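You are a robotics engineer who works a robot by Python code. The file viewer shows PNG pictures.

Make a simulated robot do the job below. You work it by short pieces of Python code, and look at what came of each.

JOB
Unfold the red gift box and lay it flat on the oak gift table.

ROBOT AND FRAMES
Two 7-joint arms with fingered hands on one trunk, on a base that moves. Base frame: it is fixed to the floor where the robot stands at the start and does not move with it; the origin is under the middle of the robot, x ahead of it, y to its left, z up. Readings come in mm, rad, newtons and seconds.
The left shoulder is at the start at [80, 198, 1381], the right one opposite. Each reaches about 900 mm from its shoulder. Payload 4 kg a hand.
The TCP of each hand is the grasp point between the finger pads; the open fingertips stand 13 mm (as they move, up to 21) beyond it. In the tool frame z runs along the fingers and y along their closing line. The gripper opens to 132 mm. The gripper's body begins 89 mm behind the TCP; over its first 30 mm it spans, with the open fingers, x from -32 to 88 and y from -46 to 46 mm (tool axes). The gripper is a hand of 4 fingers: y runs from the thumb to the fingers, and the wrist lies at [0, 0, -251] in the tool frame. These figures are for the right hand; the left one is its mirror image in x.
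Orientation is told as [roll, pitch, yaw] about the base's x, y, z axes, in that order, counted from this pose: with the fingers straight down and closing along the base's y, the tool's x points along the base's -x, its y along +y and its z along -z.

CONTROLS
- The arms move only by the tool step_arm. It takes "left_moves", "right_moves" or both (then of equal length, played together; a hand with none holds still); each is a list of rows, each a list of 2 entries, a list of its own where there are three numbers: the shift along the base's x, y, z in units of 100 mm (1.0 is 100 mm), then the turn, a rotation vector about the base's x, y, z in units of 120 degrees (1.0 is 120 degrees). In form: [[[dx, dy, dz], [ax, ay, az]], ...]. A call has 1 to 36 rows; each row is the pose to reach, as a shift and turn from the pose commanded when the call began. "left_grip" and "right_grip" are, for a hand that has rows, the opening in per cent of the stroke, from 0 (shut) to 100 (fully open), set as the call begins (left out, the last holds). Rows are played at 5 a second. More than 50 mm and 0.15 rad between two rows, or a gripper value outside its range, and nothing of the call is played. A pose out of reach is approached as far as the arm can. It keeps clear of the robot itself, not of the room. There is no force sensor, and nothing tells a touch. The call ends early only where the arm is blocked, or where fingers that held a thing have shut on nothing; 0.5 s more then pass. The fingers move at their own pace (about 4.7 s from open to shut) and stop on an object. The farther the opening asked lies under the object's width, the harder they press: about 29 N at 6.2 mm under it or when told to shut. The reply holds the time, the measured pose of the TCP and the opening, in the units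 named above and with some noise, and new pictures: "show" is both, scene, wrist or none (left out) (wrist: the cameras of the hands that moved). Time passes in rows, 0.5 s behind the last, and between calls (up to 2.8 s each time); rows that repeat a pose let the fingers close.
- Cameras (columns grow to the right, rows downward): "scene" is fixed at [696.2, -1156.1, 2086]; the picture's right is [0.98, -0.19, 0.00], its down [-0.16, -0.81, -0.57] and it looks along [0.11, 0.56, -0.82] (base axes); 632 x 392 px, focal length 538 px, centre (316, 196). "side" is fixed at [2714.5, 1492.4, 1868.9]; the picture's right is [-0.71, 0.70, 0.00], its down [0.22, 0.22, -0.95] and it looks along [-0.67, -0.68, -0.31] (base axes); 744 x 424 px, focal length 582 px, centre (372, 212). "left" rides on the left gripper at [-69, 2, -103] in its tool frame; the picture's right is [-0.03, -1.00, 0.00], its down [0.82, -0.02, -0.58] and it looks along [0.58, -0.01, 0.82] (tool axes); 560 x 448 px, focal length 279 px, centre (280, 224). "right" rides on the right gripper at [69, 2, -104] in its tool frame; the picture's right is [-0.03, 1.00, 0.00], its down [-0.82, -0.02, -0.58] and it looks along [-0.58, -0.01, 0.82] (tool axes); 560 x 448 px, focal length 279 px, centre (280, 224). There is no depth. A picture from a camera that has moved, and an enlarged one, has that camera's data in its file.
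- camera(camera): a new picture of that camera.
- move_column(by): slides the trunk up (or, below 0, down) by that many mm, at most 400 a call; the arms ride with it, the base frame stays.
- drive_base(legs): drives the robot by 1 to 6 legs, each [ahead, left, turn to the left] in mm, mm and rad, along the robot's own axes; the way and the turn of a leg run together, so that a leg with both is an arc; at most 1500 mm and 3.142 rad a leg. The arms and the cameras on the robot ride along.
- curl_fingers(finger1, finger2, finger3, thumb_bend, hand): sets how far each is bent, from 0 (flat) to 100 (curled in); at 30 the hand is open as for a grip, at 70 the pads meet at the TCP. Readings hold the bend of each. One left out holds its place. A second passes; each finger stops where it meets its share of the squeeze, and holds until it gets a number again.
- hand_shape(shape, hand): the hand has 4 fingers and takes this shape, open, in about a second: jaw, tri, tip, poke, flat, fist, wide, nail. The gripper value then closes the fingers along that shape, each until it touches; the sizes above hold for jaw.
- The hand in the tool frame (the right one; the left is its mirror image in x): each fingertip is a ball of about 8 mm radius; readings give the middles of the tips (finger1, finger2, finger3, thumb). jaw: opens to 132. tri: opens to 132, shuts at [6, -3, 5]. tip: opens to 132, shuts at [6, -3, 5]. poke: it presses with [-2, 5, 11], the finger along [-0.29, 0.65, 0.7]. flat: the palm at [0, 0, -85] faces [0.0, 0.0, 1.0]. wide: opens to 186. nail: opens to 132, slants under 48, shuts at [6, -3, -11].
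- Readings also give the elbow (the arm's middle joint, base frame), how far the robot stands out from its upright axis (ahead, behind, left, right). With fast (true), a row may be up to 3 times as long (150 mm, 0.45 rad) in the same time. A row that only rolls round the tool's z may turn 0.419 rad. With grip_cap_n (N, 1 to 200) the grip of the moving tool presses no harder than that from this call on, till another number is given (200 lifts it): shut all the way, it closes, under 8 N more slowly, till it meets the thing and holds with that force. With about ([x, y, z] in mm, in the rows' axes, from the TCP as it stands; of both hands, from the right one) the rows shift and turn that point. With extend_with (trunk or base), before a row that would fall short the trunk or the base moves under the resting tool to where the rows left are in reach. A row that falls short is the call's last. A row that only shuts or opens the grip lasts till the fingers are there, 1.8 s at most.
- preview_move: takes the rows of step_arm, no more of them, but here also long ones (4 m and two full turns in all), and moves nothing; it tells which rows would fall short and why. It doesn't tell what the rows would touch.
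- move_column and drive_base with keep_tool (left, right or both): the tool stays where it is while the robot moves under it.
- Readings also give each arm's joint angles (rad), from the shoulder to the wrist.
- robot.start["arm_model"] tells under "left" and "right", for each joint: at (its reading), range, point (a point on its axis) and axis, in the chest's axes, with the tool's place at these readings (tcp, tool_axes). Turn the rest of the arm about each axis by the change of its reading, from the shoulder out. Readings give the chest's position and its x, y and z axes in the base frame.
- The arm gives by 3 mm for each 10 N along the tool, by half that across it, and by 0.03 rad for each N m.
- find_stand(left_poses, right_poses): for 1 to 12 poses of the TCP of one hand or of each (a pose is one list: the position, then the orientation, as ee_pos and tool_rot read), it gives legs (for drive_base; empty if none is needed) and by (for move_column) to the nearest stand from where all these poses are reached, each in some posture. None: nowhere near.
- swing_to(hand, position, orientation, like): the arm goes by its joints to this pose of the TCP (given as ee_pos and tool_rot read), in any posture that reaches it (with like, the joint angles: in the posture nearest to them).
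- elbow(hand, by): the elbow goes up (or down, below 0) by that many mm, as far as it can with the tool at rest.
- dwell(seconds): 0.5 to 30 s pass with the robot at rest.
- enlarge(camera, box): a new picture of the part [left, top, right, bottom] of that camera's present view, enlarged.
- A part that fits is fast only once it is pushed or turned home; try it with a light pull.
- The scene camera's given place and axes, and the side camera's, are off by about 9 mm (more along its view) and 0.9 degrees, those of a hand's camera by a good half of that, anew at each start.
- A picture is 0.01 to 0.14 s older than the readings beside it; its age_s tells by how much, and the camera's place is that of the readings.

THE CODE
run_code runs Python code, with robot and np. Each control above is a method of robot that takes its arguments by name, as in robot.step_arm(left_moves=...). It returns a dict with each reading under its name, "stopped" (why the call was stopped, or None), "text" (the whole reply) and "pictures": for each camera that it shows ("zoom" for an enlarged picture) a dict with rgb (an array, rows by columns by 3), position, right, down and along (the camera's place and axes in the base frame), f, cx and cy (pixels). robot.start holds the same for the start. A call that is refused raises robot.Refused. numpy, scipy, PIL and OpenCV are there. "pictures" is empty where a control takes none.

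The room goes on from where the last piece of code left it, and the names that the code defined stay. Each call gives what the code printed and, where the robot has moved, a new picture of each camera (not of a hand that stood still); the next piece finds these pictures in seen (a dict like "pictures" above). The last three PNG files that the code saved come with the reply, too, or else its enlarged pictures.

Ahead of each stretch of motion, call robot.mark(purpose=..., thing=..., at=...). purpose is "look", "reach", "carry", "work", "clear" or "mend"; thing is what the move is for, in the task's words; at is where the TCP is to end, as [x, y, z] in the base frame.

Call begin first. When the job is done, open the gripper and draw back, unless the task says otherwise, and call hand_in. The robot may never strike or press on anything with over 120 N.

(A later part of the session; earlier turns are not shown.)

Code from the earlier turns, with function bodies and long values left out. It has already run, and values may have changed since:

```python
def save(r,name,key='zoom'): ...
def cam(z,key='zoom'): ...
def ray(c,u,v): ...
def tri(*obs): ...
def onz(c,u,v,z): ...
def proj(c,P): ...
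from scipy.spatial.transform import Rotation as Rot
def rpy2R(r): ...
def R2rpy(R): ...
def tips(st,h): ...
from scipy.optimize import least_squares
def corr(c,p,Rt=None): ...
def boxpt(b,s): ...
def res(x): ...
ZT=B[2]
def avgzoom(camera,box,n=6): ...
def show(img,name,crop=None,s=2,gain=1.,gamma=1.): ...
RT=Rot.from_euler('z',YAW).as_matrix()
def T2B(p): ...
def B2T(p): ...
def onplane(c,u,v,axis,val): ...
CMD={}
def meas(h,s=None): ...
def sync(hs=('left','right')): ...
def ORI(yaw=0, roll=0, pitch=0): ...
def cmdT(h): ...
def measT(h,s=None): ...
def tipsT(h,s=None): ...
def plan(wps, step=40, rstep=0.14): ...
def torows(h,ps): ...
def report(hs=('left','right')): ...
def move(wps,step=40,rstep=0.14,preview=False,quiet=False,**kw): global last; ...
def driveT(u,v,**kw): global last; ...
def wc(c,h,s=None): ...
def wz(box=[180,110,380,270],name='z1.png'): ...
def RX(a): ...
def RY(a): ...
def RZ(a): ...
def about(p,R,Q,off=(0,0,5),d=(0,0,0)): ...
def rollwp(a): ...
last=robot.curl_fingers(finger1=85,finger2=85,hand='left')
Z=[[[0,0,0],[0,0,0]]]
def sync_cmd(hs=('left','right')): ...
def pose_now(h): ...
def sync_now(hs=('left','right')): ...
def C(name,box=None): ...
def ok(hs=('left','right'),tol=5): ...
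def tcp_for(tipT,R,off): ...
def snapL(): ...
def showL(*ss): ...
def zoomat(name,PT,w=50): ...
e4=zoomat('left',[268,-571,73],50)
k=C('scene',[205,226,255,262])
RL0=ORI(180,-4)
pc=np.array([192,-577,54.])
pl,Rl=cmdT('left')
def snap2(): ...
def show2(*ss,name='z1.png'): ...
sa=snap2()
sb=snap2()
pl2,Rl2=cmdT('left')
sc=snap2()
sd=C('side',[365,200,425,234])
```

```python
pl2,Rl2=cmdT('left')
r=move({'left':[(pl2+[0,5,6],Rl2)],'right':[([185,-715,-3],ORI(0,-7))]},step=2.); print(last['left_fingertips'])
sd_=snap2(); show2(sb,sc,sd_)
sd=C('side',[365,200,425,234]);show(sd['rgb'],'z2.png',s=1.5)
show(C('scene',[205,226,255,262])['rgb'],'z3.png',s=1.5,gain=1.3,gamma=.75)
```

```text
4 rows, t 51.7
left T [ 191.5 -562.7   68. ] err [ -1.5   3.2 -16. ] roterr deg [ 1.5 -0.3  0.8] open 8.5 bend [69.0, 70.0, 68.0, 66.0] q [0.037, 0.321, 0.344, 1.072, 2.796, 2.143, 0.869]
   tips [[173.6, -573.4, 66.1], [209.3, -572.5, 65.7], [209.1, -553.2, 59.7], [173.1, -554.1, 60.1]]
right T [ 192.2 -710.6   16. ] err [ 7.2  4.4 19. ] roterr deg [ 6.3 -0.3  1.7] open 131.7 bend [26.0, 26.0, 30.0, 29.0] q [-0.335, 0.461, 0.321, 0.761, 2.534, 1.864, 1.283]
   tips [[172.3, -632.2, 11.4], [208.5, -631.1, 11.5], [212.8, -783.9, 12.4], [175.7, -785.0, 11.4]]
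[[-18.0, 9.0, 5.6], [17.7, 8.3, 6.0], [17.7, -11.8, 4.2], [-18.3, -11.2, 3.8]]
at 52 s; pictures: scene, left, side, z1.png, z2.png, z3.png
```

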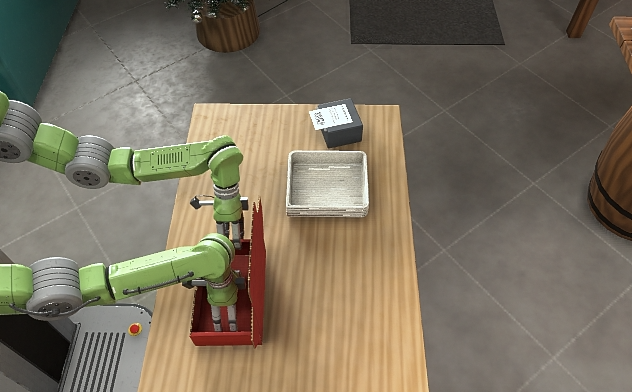

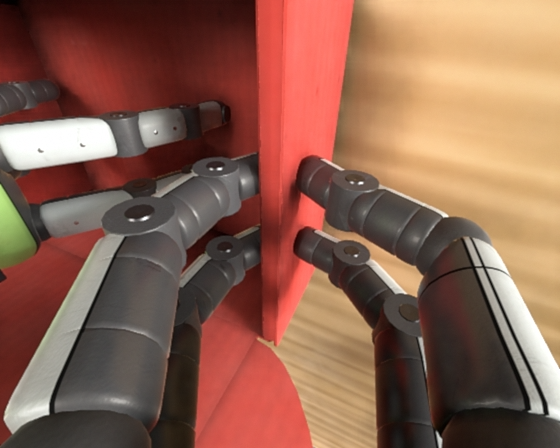

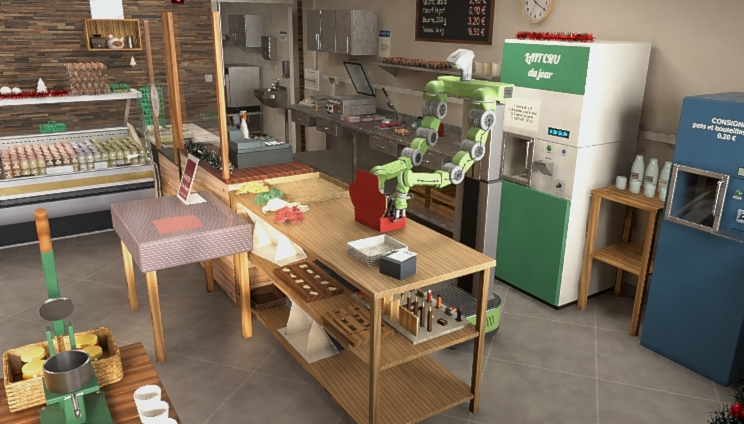

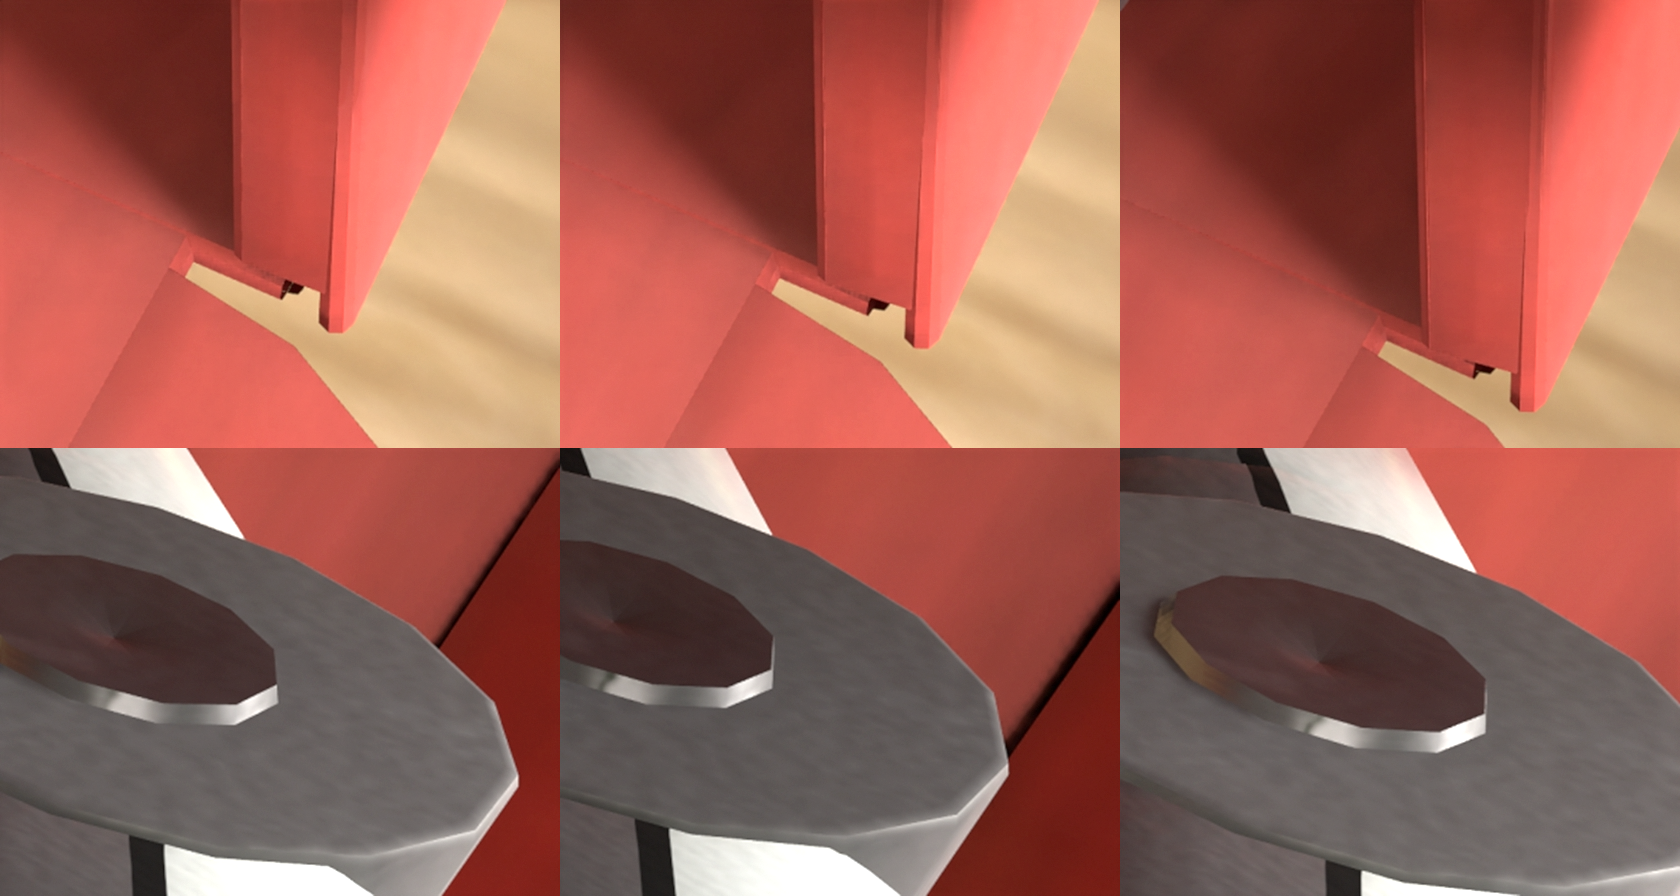

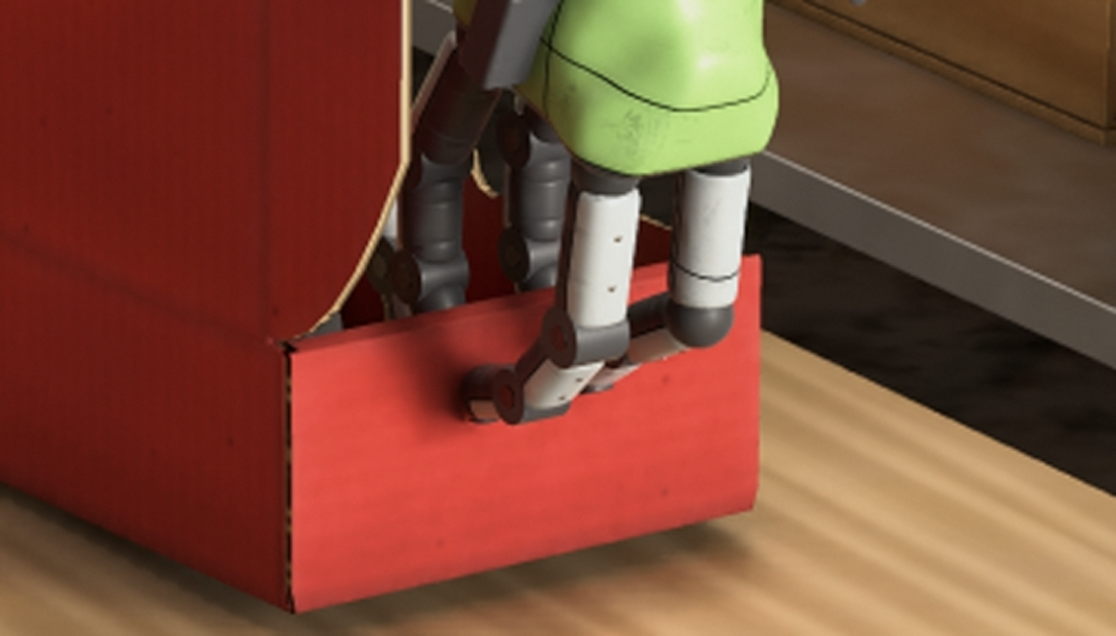

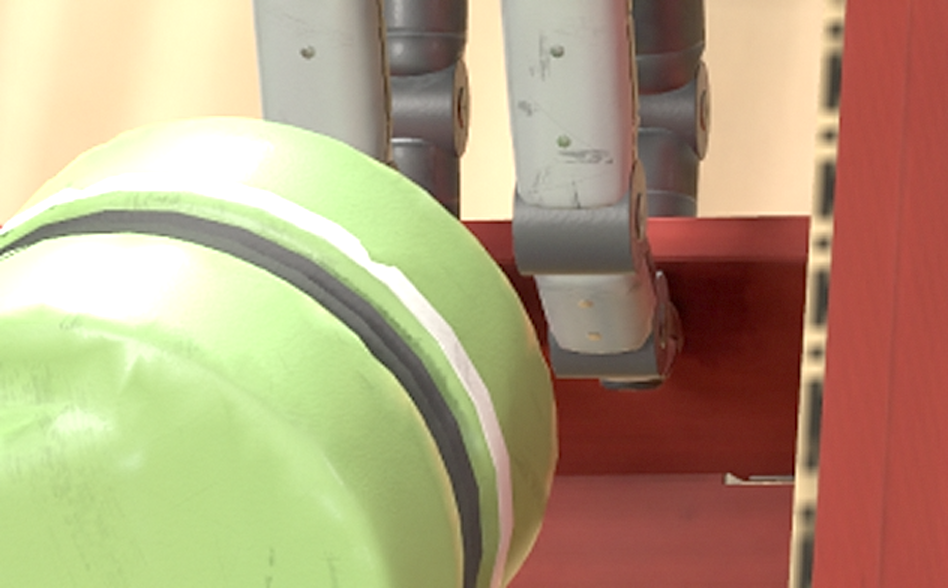

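```python
def snap3():
    v=measT('left')[0][1]
    return zoomat('left',[270,v-2,measT('left')[0][2]+13],56),C('scene',[222,232,254,264])
def show3(*ss,name='z1.png'): show(np.vstack([np.hstack([s[0]['rgb'] for s in ss]),np.hstack([s[1]['rgb'][:,36:596] for s in ss])]),name,s=1,gain=1.25,gamma=.85)
ta=snap3()
r=move({'right':[([185,-715,-7.5],ORI(0,-8.5))]},step=1.2); report(['left']); print(last['left_fingertips'])
tb=snap3(); show3(ta,tb)
sd=C('side',[365,200,425,234]);show(sd['rgb'],'z2.png',s=1.5)
```

```text
4 rows, t 53.0
right T [ 192.9 -707.3   15.2] err [ 7.9  7.7 22.7] roterr deg [ 7.9 -0.3  2.7] open 132.4 bend [28.0, 29.0, 30.0, 30.0] q [-0.34, 0.475, 0.311, 0.747, 2.541, 1.852, 1.276]
   tips [[171.3, -633.1, 10.1], [208.0, -631.1, 9.4], [214.9, -780.2, 11.5], [177.8, -782.0, 10.3]]
left T [ 191.9 -562.6   67.4] err [ -1.1   3.4 -16.6] roterr deg [ 1.2 -0.2  0.5] open 8.3 bend [70.0, 70.0, 67.0, 66.0] q [0.038, 0.325, 0.339, 1.065, 2.805, 2.136, 0.867]
   tips [[173.3, -571.9, 65.2], [209.7, -572.4, 65.1], [210.0, -552.5, 57.8], [173.8, -554.8, 59.2]]
[[-18.6, 7.6, 5.5], [17.7, 8.3, 6.0], [18.2, -12.8, 5.0], [-18.0, -10.5, 4.4]]
at 53 s; pictures: scene, right, side, z1.png, z2.png
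```

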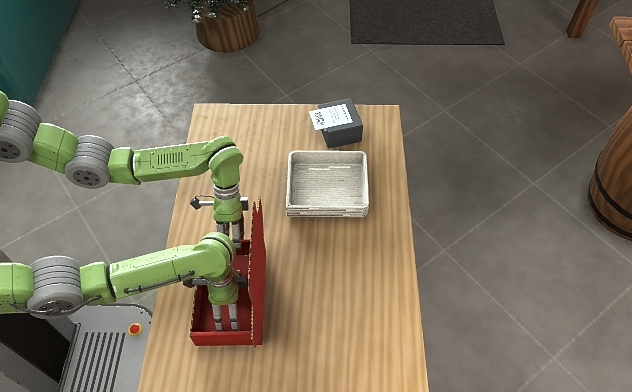

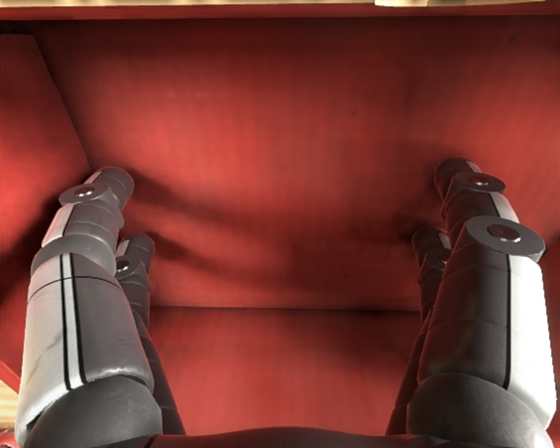

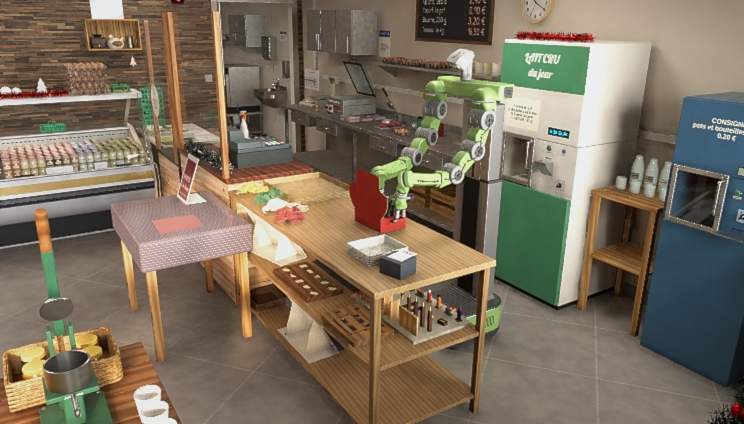

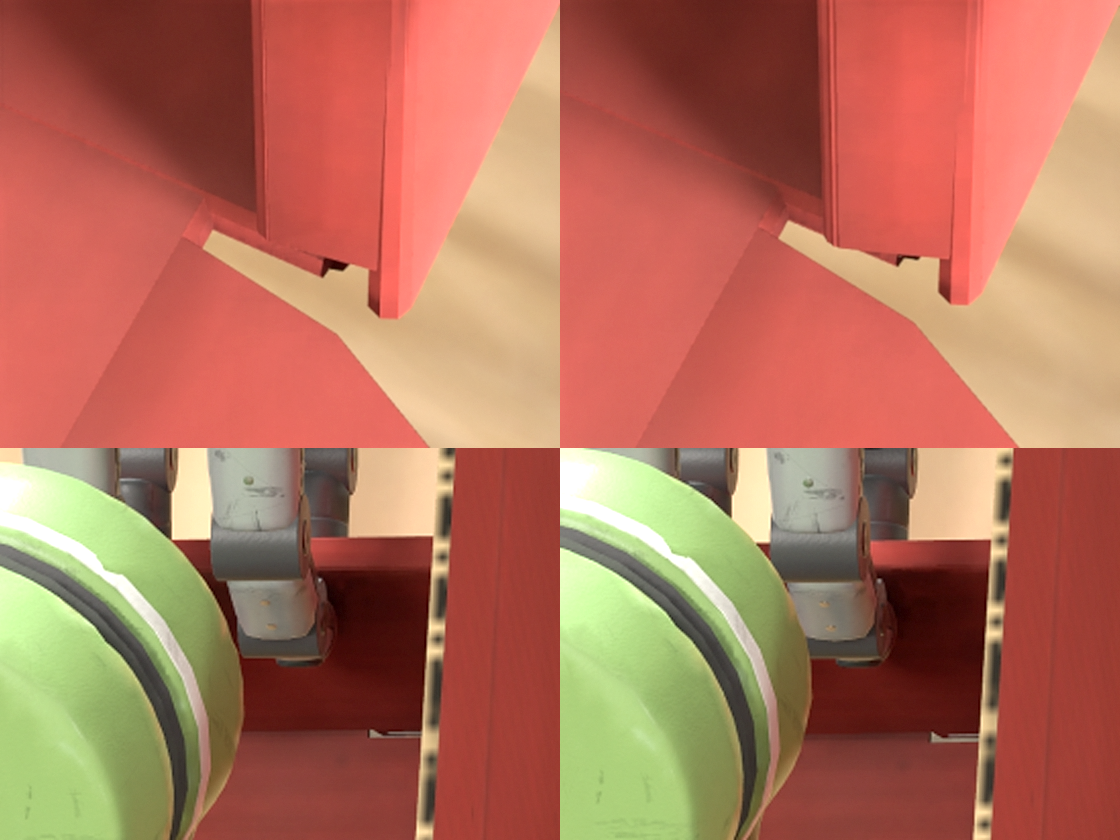

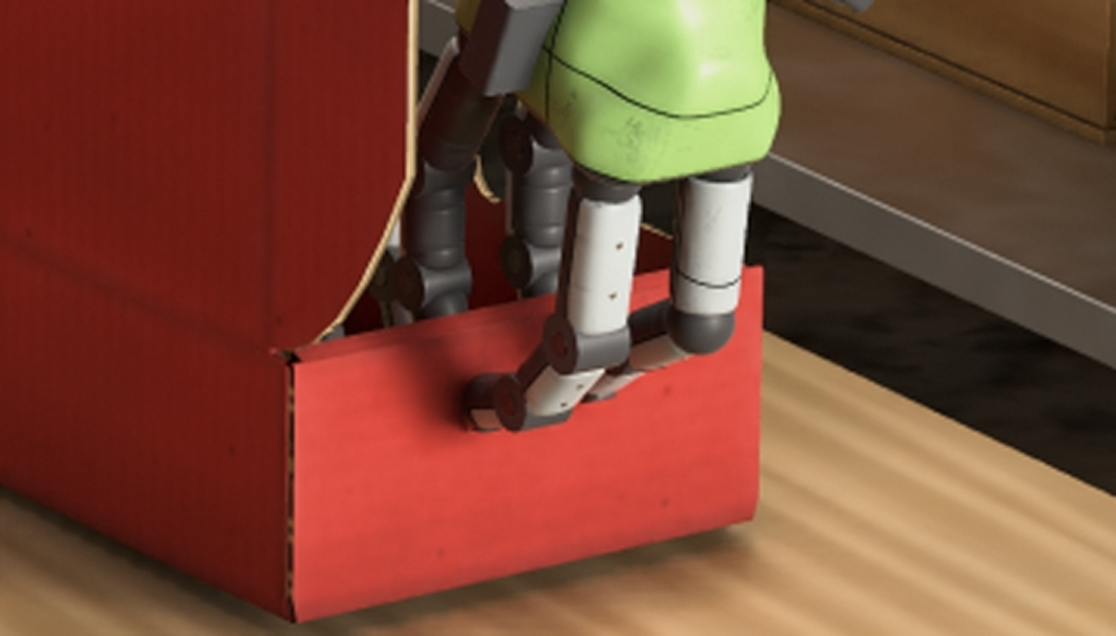

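```python
pl2,Rl2=cmdT('left')
r=move({'left':[(pl2+[0,0,3.5],Rl2)]},step=1.2); report(['right']); print(last['left_fingertips'])
tc=snap3(); show3(ta,tb,tc)
sd=C('side',[365,200,425,234]);show(sd['rgb'],'z2.png',s=1.5)
```

```text
3 rows, t 54.1
left T [ 191.  -562.8   69.8] err [ -2.    3.1 -17.7] roterr deg [ 1.2 -0.1  0.4] open 7.4 bend [70.0, 70.0, 67.0, 66.0] q [0.037, 0.326, 0.344, 1.066, 2.8, 2.149, 0.864]
   tips [[172.5, -572.1, 67.6], [208.2, -571.5, 66.0], [209.1, -552.8, 60.2], [173.0, -555.0, 61.6]]
right T [ 192.9 -707.    15.4] err [ 7.9  8.  22.9] roterr deg [ 8.1 -0.4  2.7] open 131.7 bend [29.0, 29.0, 30.0, 30.0] q [-0.339, 0.469, 0.314, 0.754, 2.546, 1.85, 1.276]
   tips [[171.5, -632.4, 11.0], [208.0, -630.7, 9.8], [214.9, -779.9, 11.5], [177.9, -781.6, 10.3]]
[[-18.6, 7.6, 5.5], [17.1, 6.6, 6.9], [18.2, -12.8, 5.0], [-18.0, -10.5, 4.4]]
at 54 s; pictures: scene, side, z1.png, z2.png
```

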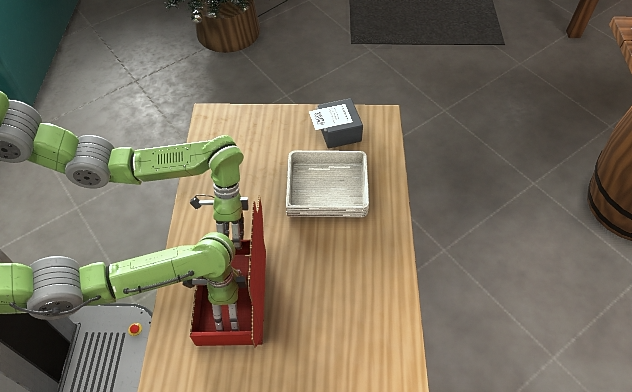

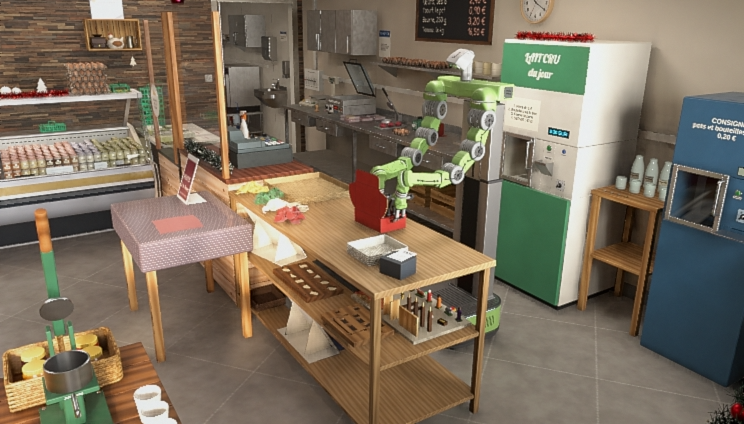

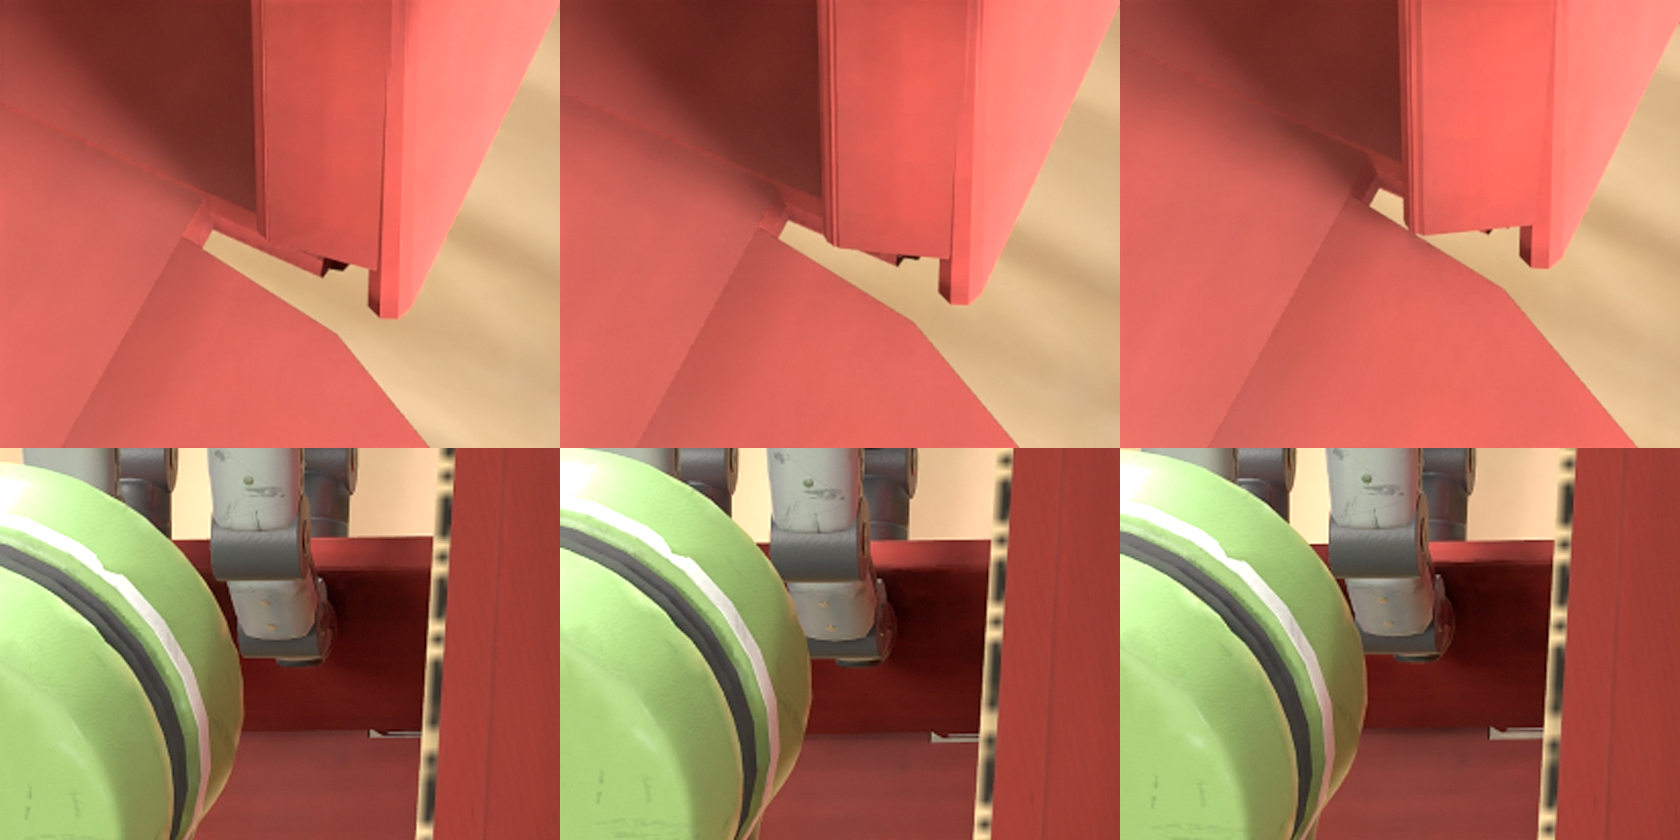

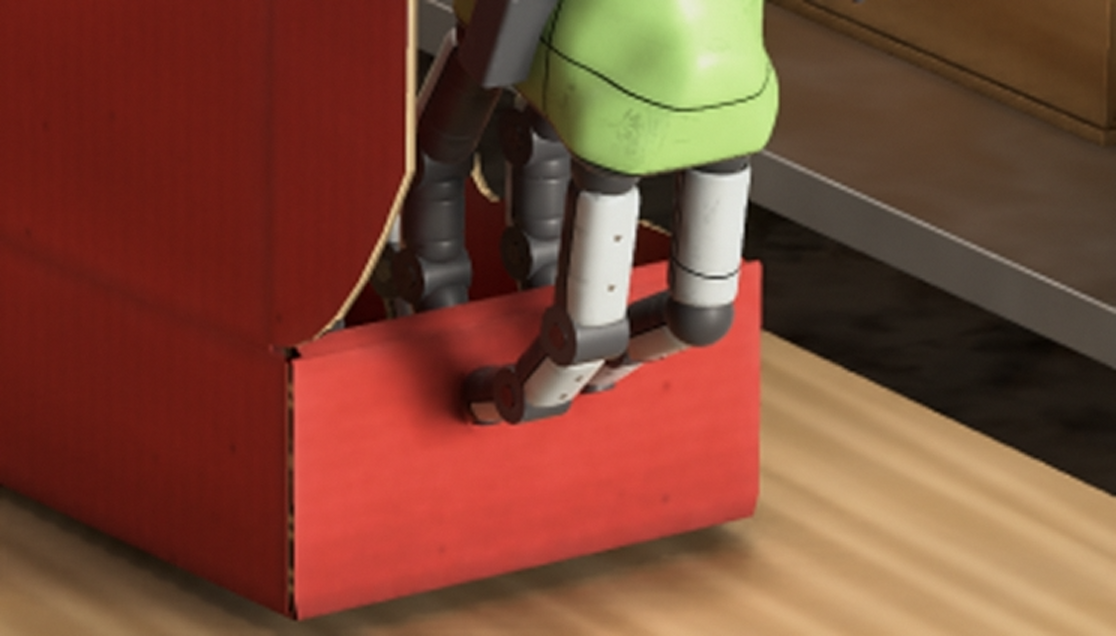

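```python
pl2,Rl2=cmdT('left')
r=move({'left':[(pl2+[0,0,3.2],Rl2)]},step=1.2); report(['right']); print(last['left_fingertips'])
td=snap3(); show3(tb,tc,td)
```

```text
3 rows, t 55.3
left T [ 190.1 -563.6   72.2] err [ -2.9   2.3 -18.5] roterr deg [ 1.3 -0.2  0.6] open 7.4 bend [70.0, 70.0, 67.0, 66.0] q [0.037, 0.321, 0.347, 1.072, 2.794, 2.154, 0.864]
   tips [[171.6, -573.0, 70.0], [207.3, -572.2, 68.4], [208.3, -553.6, 62.7], [172.1, -555.8, 64.0]]
right T [ 193.8 -705.7   15.7] err [ 8.8  9.3 23.2] roterr deg [ 8.2 -0.4  3.1] open 132.2 bend [29.0, 30.0, 30.0, 30.0] q [-0.34, 0.471, 0.318, 0.752, 2.545, 1.855, 1.269]
   tips [[171.9, -632.7, 9.8], [208.5, -631.2, 9.9], [216.2, -778.4, 11.6], [179.1, -780.4, 10.4]]
[[-18.6, 7.6, 5.5], [17.1, 6.6, 6.9], [18.2, -12.8, 5.0], [-18.0, -10.5, 4.4]]
at 55 s; pictures: scene, side, z1.png
```

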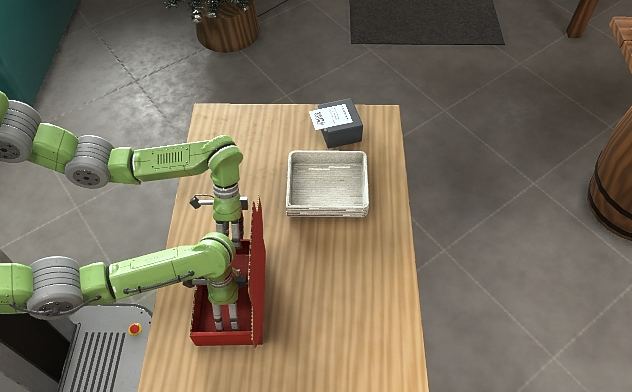

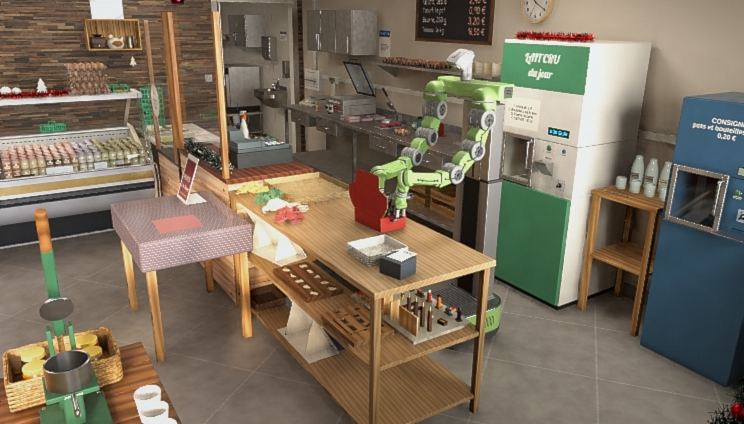

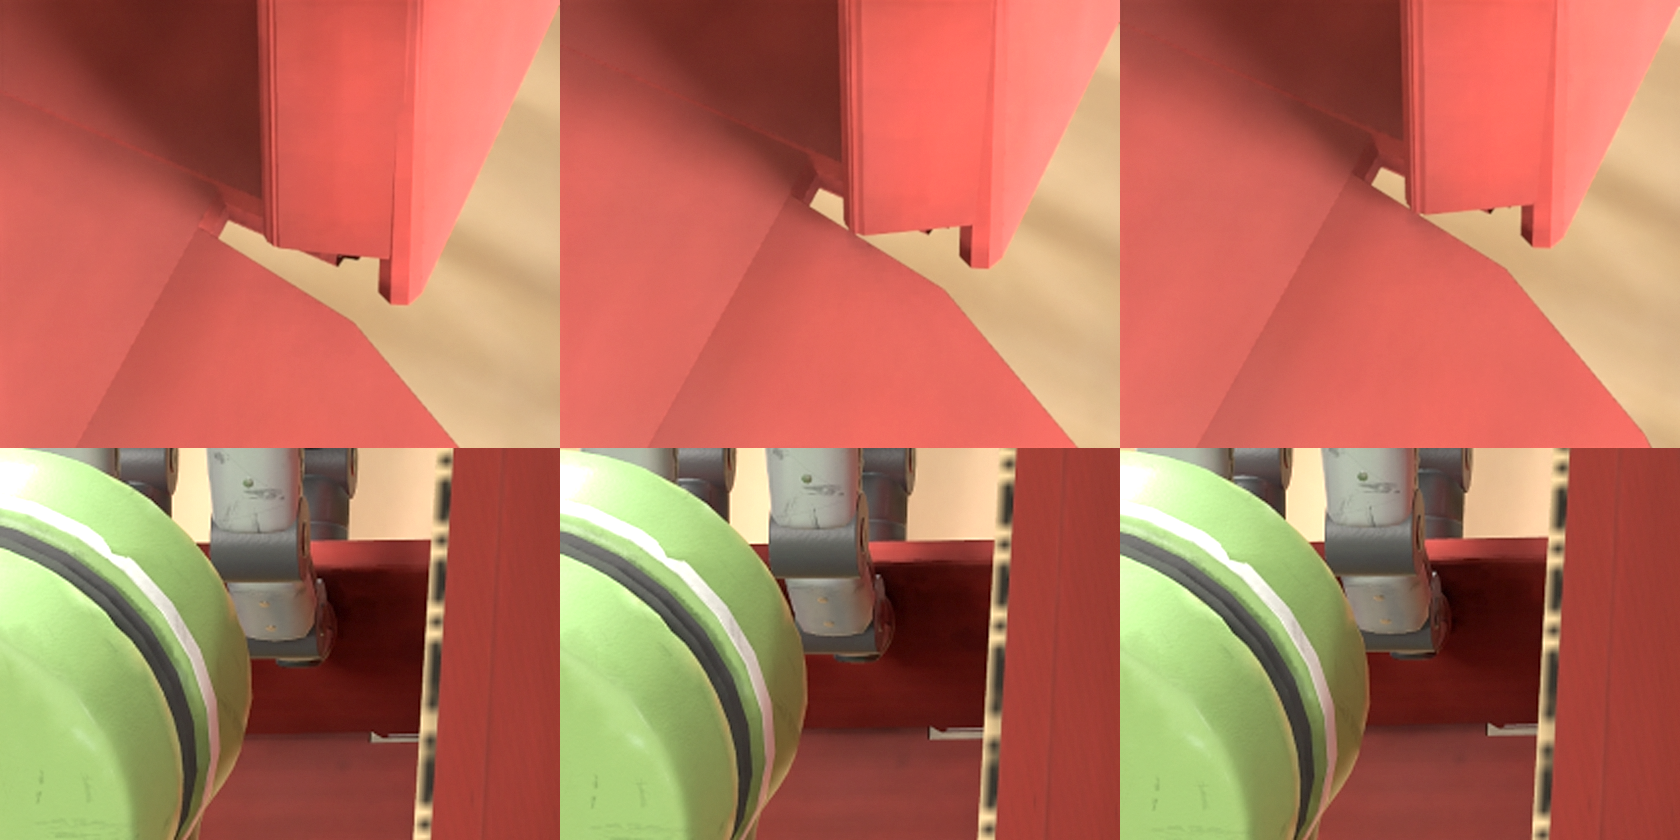

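```python
pl2,Rl2=cmdT('left')
r=move({'left':[(pl2+[0,0,7],Rl2)]},step=1.8); report(['right']); print(last['left_fingertips'])
te=snap3(); show3(td,te)
sd=C('side',[365,200,425,234]);show(sd['rgb'],'z2.png',s=1.5)
```

```text
STOPPED stopped in row 4 (right hand): the arm was blocked; the commanded pose is now the measured one
left T [ 191.4 -563.5   70.8] err [ -1.6   2.5 -26.9] roterr deg [ 2.2 -0.2  0.8] open 8.9 bend [70.0, 70.0, 68.0, 66.0] q [0.031, 0.314, 0.353, 1.08, 2.779, 2.155, 0.871]
   tips [[173.0, -572.8, 68.4], [209.4, -572.9, 69.6], [208.6, -553.9, 61.6], [173.2, -555.6, 63.8]]
right T [ 196.2 -703.9   20.7] err [11.2 11.1 28.2] roterr deg [11.5 -0.   3.6] open 130.0 bend [43.0, 42.0, 30.0, 30.0] q [-0.319, 0.454, 0.333, 0.775, 2.594, 1.868, 1.229]
   tips [[175.3, -653.2, 13.3], [210.9, -649.7, 12.6], [219.4, -776.1, 12.3], [182.4, -778.4, 11.2]]
[[-18.6, 7.6, 5.5], [17.8, 8.5, 4.7], [17.3, -12.1, 5.1], [-18.2, -10.1, 3.4]]
at 56 s; pictures: scene, right, side, z1.png, z2.png
```

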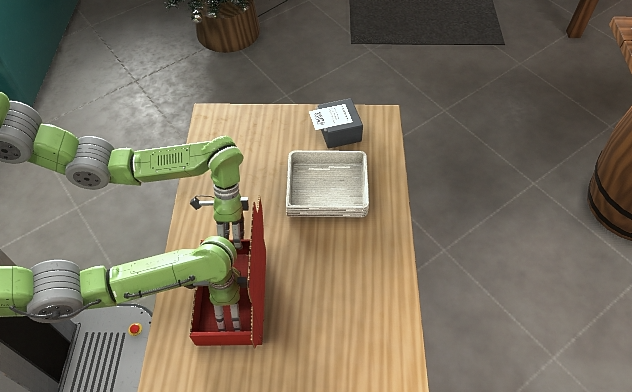

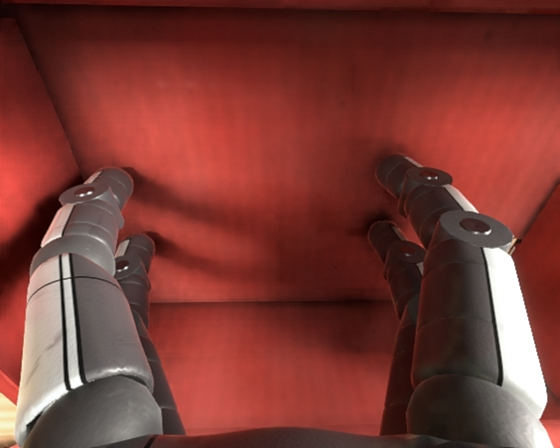

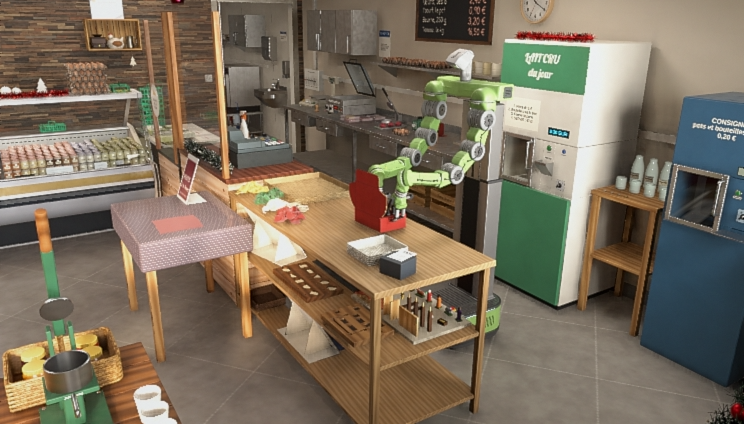

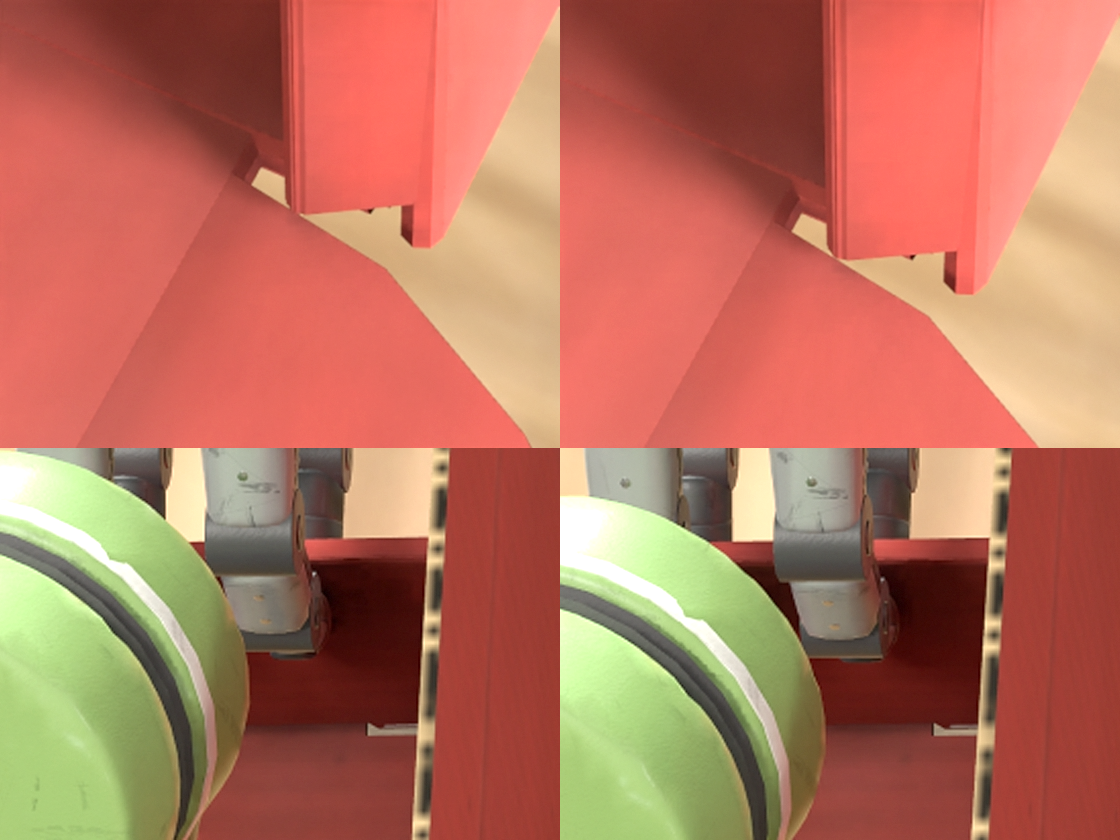

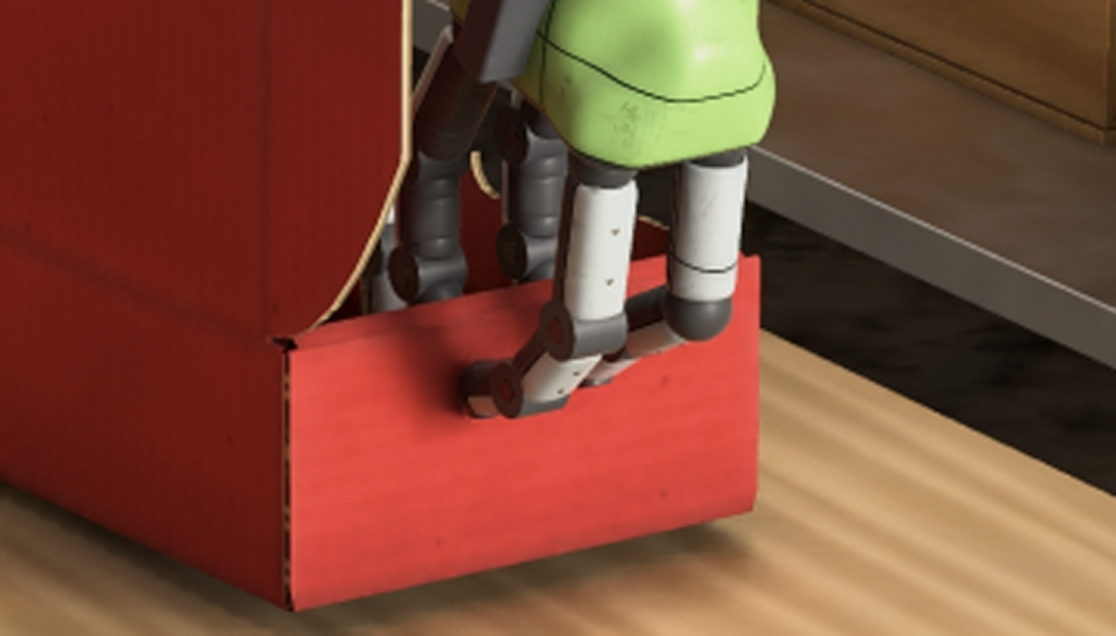

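```python
def cmd_from_preview(h):
    # commanded position from a zero row; commanded orientation from half turns about far points is not observable, so fit the tips
    r=robot.preview_move(**{h+'_moves':Z})
    P=np.array(r[h+' fingertips at the last pose, as now bent (base frame)'])
    p,R=meas(h);F=np.array(last[h+'_fingertips'])
    def f(x): return np.r_[((p+x[:3]+F@(Rot.from_rotvec(x[3:]).as_matrix()@R).T)-P).ravel()/0.6,x[3:]/0.03]
    x=least_squares(f,np.zeros(6)).x
    print(h,'cmd-meas',x[:3]@RT,np.degrees(x[3:]@RT),'res',np.abs(f(x)[:12]).max()*0.6)
    return p+x[:3],Rot.from_rotvec(x[3:]).as_matrix()@R
for h in ('left','right'):
    c=cmd_from_preview(h); p,R=pose_now(h); print('   now',B2T(p),np.degrees(R2rpy(RT.T@R)),'cmd',B2T(c[0]),np.degrees(R2rpy(RT.T@c[1])))
a=C('right',[480,170,560,260]);show(a['rgb'],'z1.png',s=2,gain=1.5,gamma=.7)
print(last['text'])
```

```text
left cmd-meas [-1.2 -0.1  2. ] [0.7 0.6 0.4] res 0.5873757016205445
   now [ 192.3 -565.1   71. ] [  21.7   -0.  -179.3] cmd [ 190.2 -563.6   72.8] [  21.1   -0.4 -178.9]
right cmd-meas [-2.4 -1.3 -3.3] [-2.9 -0.6 -0.7] res 0.8237942433019043
   now [ 195.7 -703.8   21.5] [ 2.8 -0.5  3.7] cmd [ 193.8 -705.2   17.4] [ 0.1 -0.8  3. ]
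time_s: 56.4
left_ee_pos: [619.0, -439.2, 894.4]
left_tool_rot: [0.381, 0.004, 2.942]
left_opening: 8.9
left_shape: jaw
left_bend: [70.0, 70.0, 68.0, 66.0]
left_fingertips: [[-18.6, 7.6, 5.5], [17.8, 8.5, 4.7], [17.3, -12.1, 5.1], [-18.2, -10.1, 3.4]]
left_joint angles: [0.031, 0.314, 0.353, 1.08, 2.779, 2.155, 0.871]
left_elbow: [332.2, -289.8, 1111.5]
right_ee_pos: [594.0, -577.5, 844.3]
right_tool_rot: [0.053, -0.007, -0.15]
right_opening: 130.0
right_shape: jaw
right_bend: [43.0, 42.0, 30.0, 30.0]
right_fingertips: [[17.8, 51.5, 10.0], [-18.0, 52.7, 11.0], [-18.5, -73.8, 4.6], [18.6, -73.8, 5.4]]
right_joint angles: [-0.319, 0.454, 0.333, 0.775, 2.594, 1.868, 1.229]
right_elbow: [285.7, -622.8, 1136.1]
left joints allow a turn about the tool's z of: [3.84, -2.094]
trunk travel left (down, up): [-790.0, 50.0]
robot x, y, heading: [32.7, -436.2, -0.216]
stands out: [635.0, 275.0, 275.0, 284.0]
chest position: [36.0, -433.6, 1379.4]
chest axes: [[0.9771, -0.2128, -0.0036], [0.2128, 0.9771, 0.0004], [0.0035, -0.0012, 1.0]]
stopped in row 4 (right hand): the arm was blocked; the commanded pose is now the measured one
at 56 s; pictures: scene, side, z1.png
```

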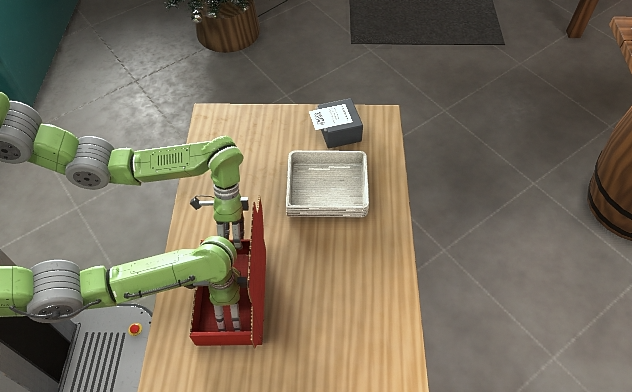

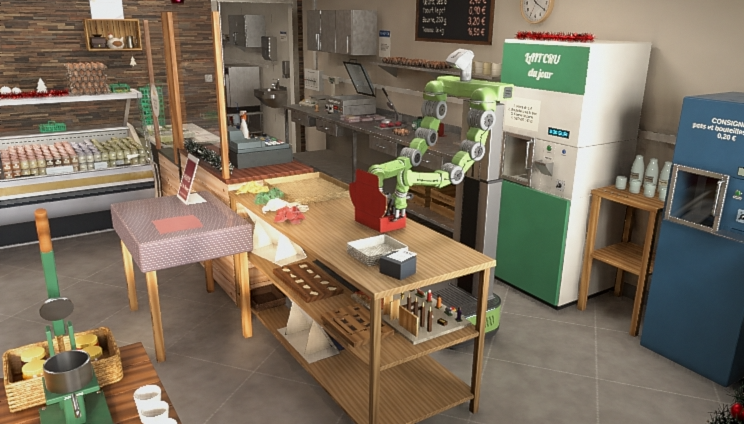

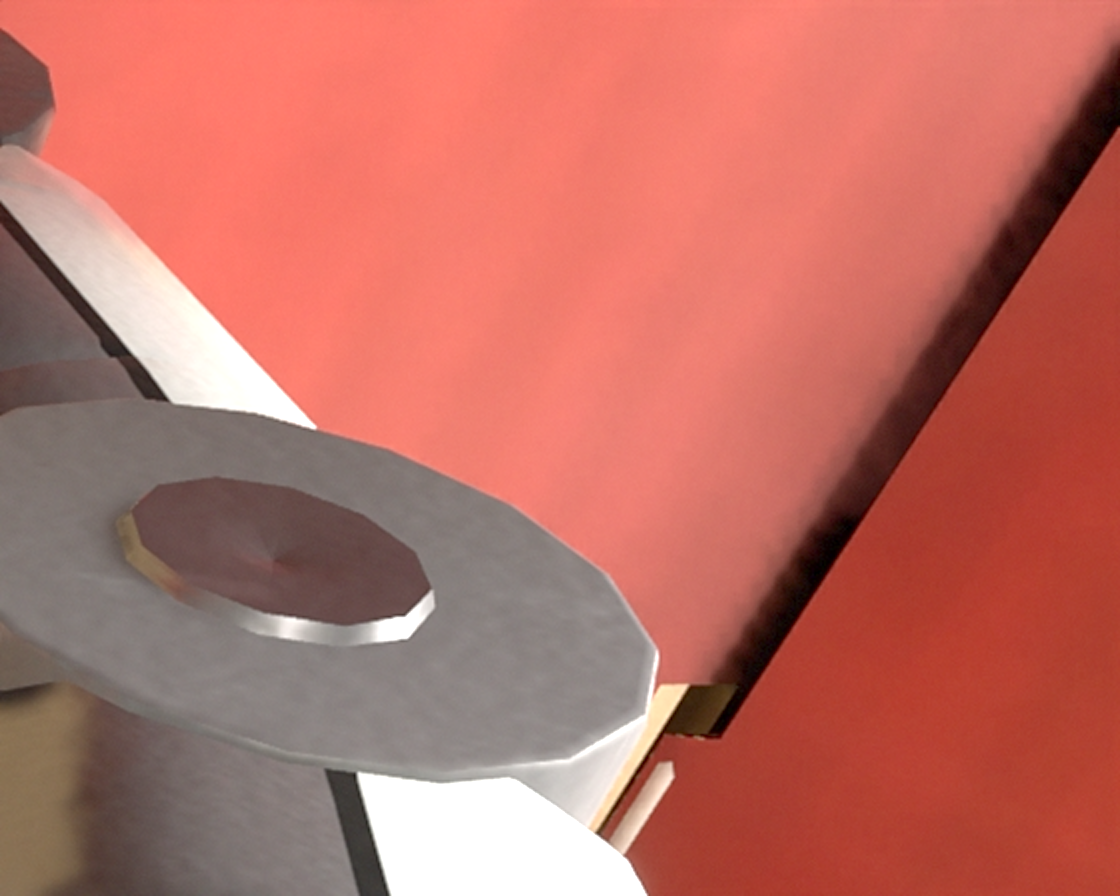

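```python
cl=cmd_from_preview('left');cr=cmd_from_preview('right')
CMD['left']=(cl[0],pose_now('left')[1]);CMD['right']=cr
pl,Rl=cmdT('left')
robot.mark(purpose='work',thing='red gift box',at=T2B([191,-540,80]).tolist())
r=move({'left':[([191,-551,66],Rl)],'right':[([189,-714,11],ORI(0,0))]},step=4); print(last['left_fingertips'],last['right_fingertips'])
def snap4():
    v=measT('left')[0][1]
    return zoomat('left',[270,v-8,76],70),C('scene',[222,232,254,264])
t1=snap4()
ok(tol=10)
last=robot.curl_fingers(finger3=52,thumb_bend=52,hand='left'); report(); print(last['left_fingertips'])
t2=snap4(); show3(t1,t2)
```

```text
left cmd-meas [-1.2 -0.1  2. ] [0.7 0.6 0.4] res 0.5873757016205445
right cmd-meas [-2.4 -1.3 -3.3] [-2.9 -0.6 -0.7] res 0.8237942433019043
4 rows, t 57.7
left T [ 190.4 -553.5   66.1] err [-0.6 -2.5  0.1] roterr deg [-0.7  0.1 -0.4] open 8.6 bend [70.0, 70.0, 69.0, 66.0] q [0.054, 0.321, 0.344, 1.066, 2.789, 2.152, 0.84]
   tips [[171.8, -562.7, 63.9], [208.9, -563.9, 63.7], [208.2, -544.2, 58.4], [172.2, -545.5, 59.1]]
right T [ 190.2 -710.9   12.9] err [1.2 3.1 1.9] roterr deg [ 0.1 -0.2  0.3] open 131.1 bend [27.0, 27.0, 32.0, 30.0] q [-0.33, 0.445, 0.326, 0.777, 2.548, 1.868, 1.3]
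   tips [[171.8, -633.6, 8.4], [208.0, -633.8, 8.8], [208.4, -782.1, 6.2], [172.8, -781.6, 6.5]]
[[-18.6, 7.6, 5.5], [18.5, 8.8, 6.2], [17.8, -11.4, 3.6], [-18.2, -10.1, 3.4]] [[18.0, 77.3, 4.5], [-18.2, 77.0, 4.3], [-17.8, -71.3, 6.6], [17.7, -70.7, 6.1]]
left T [ 191.  -552.8   67.2] err [-0.  -1.8  1.2] roterr deg [-1.2  0.  -0.2] open 31.7 bend [66.0, 65.0, 54.0, 53.0] q [0.059, 0.319, 0.346, 1.066, 2.796, 2.157, 0.836]
   tips [[173.1, -569.0, 65.0], [208.6, -568.8, 64.7], [209.1, -522.6, 50.5], [172.6, -523.8, 51.2]]
right T [ 188.9 -710.2   12.9] err [-0.1  3.8  1.9] roterr deg [ 0.2 -0.2  0.2] open 131.5 bend [30.0, 31.0, 31.0, 30.0] q [-0.33, 0.447, 0.323, 0.775, 2.55, 1.866, 1.304]
   tips [[171.0, -636.7, 6.8], [206.7, -639.2, 6.0], [207.4, -783.8, 6.6], [170.6, -783.7, 6.8]]
[[-18.0, 13.9, 8.3], [17.5, 13.9, 8.5], [18.4, -34.2, 3.6], [-18.1, -33.1, 3.3]]
at 59 s; pictures: scene, right, left, side, z1.png
```

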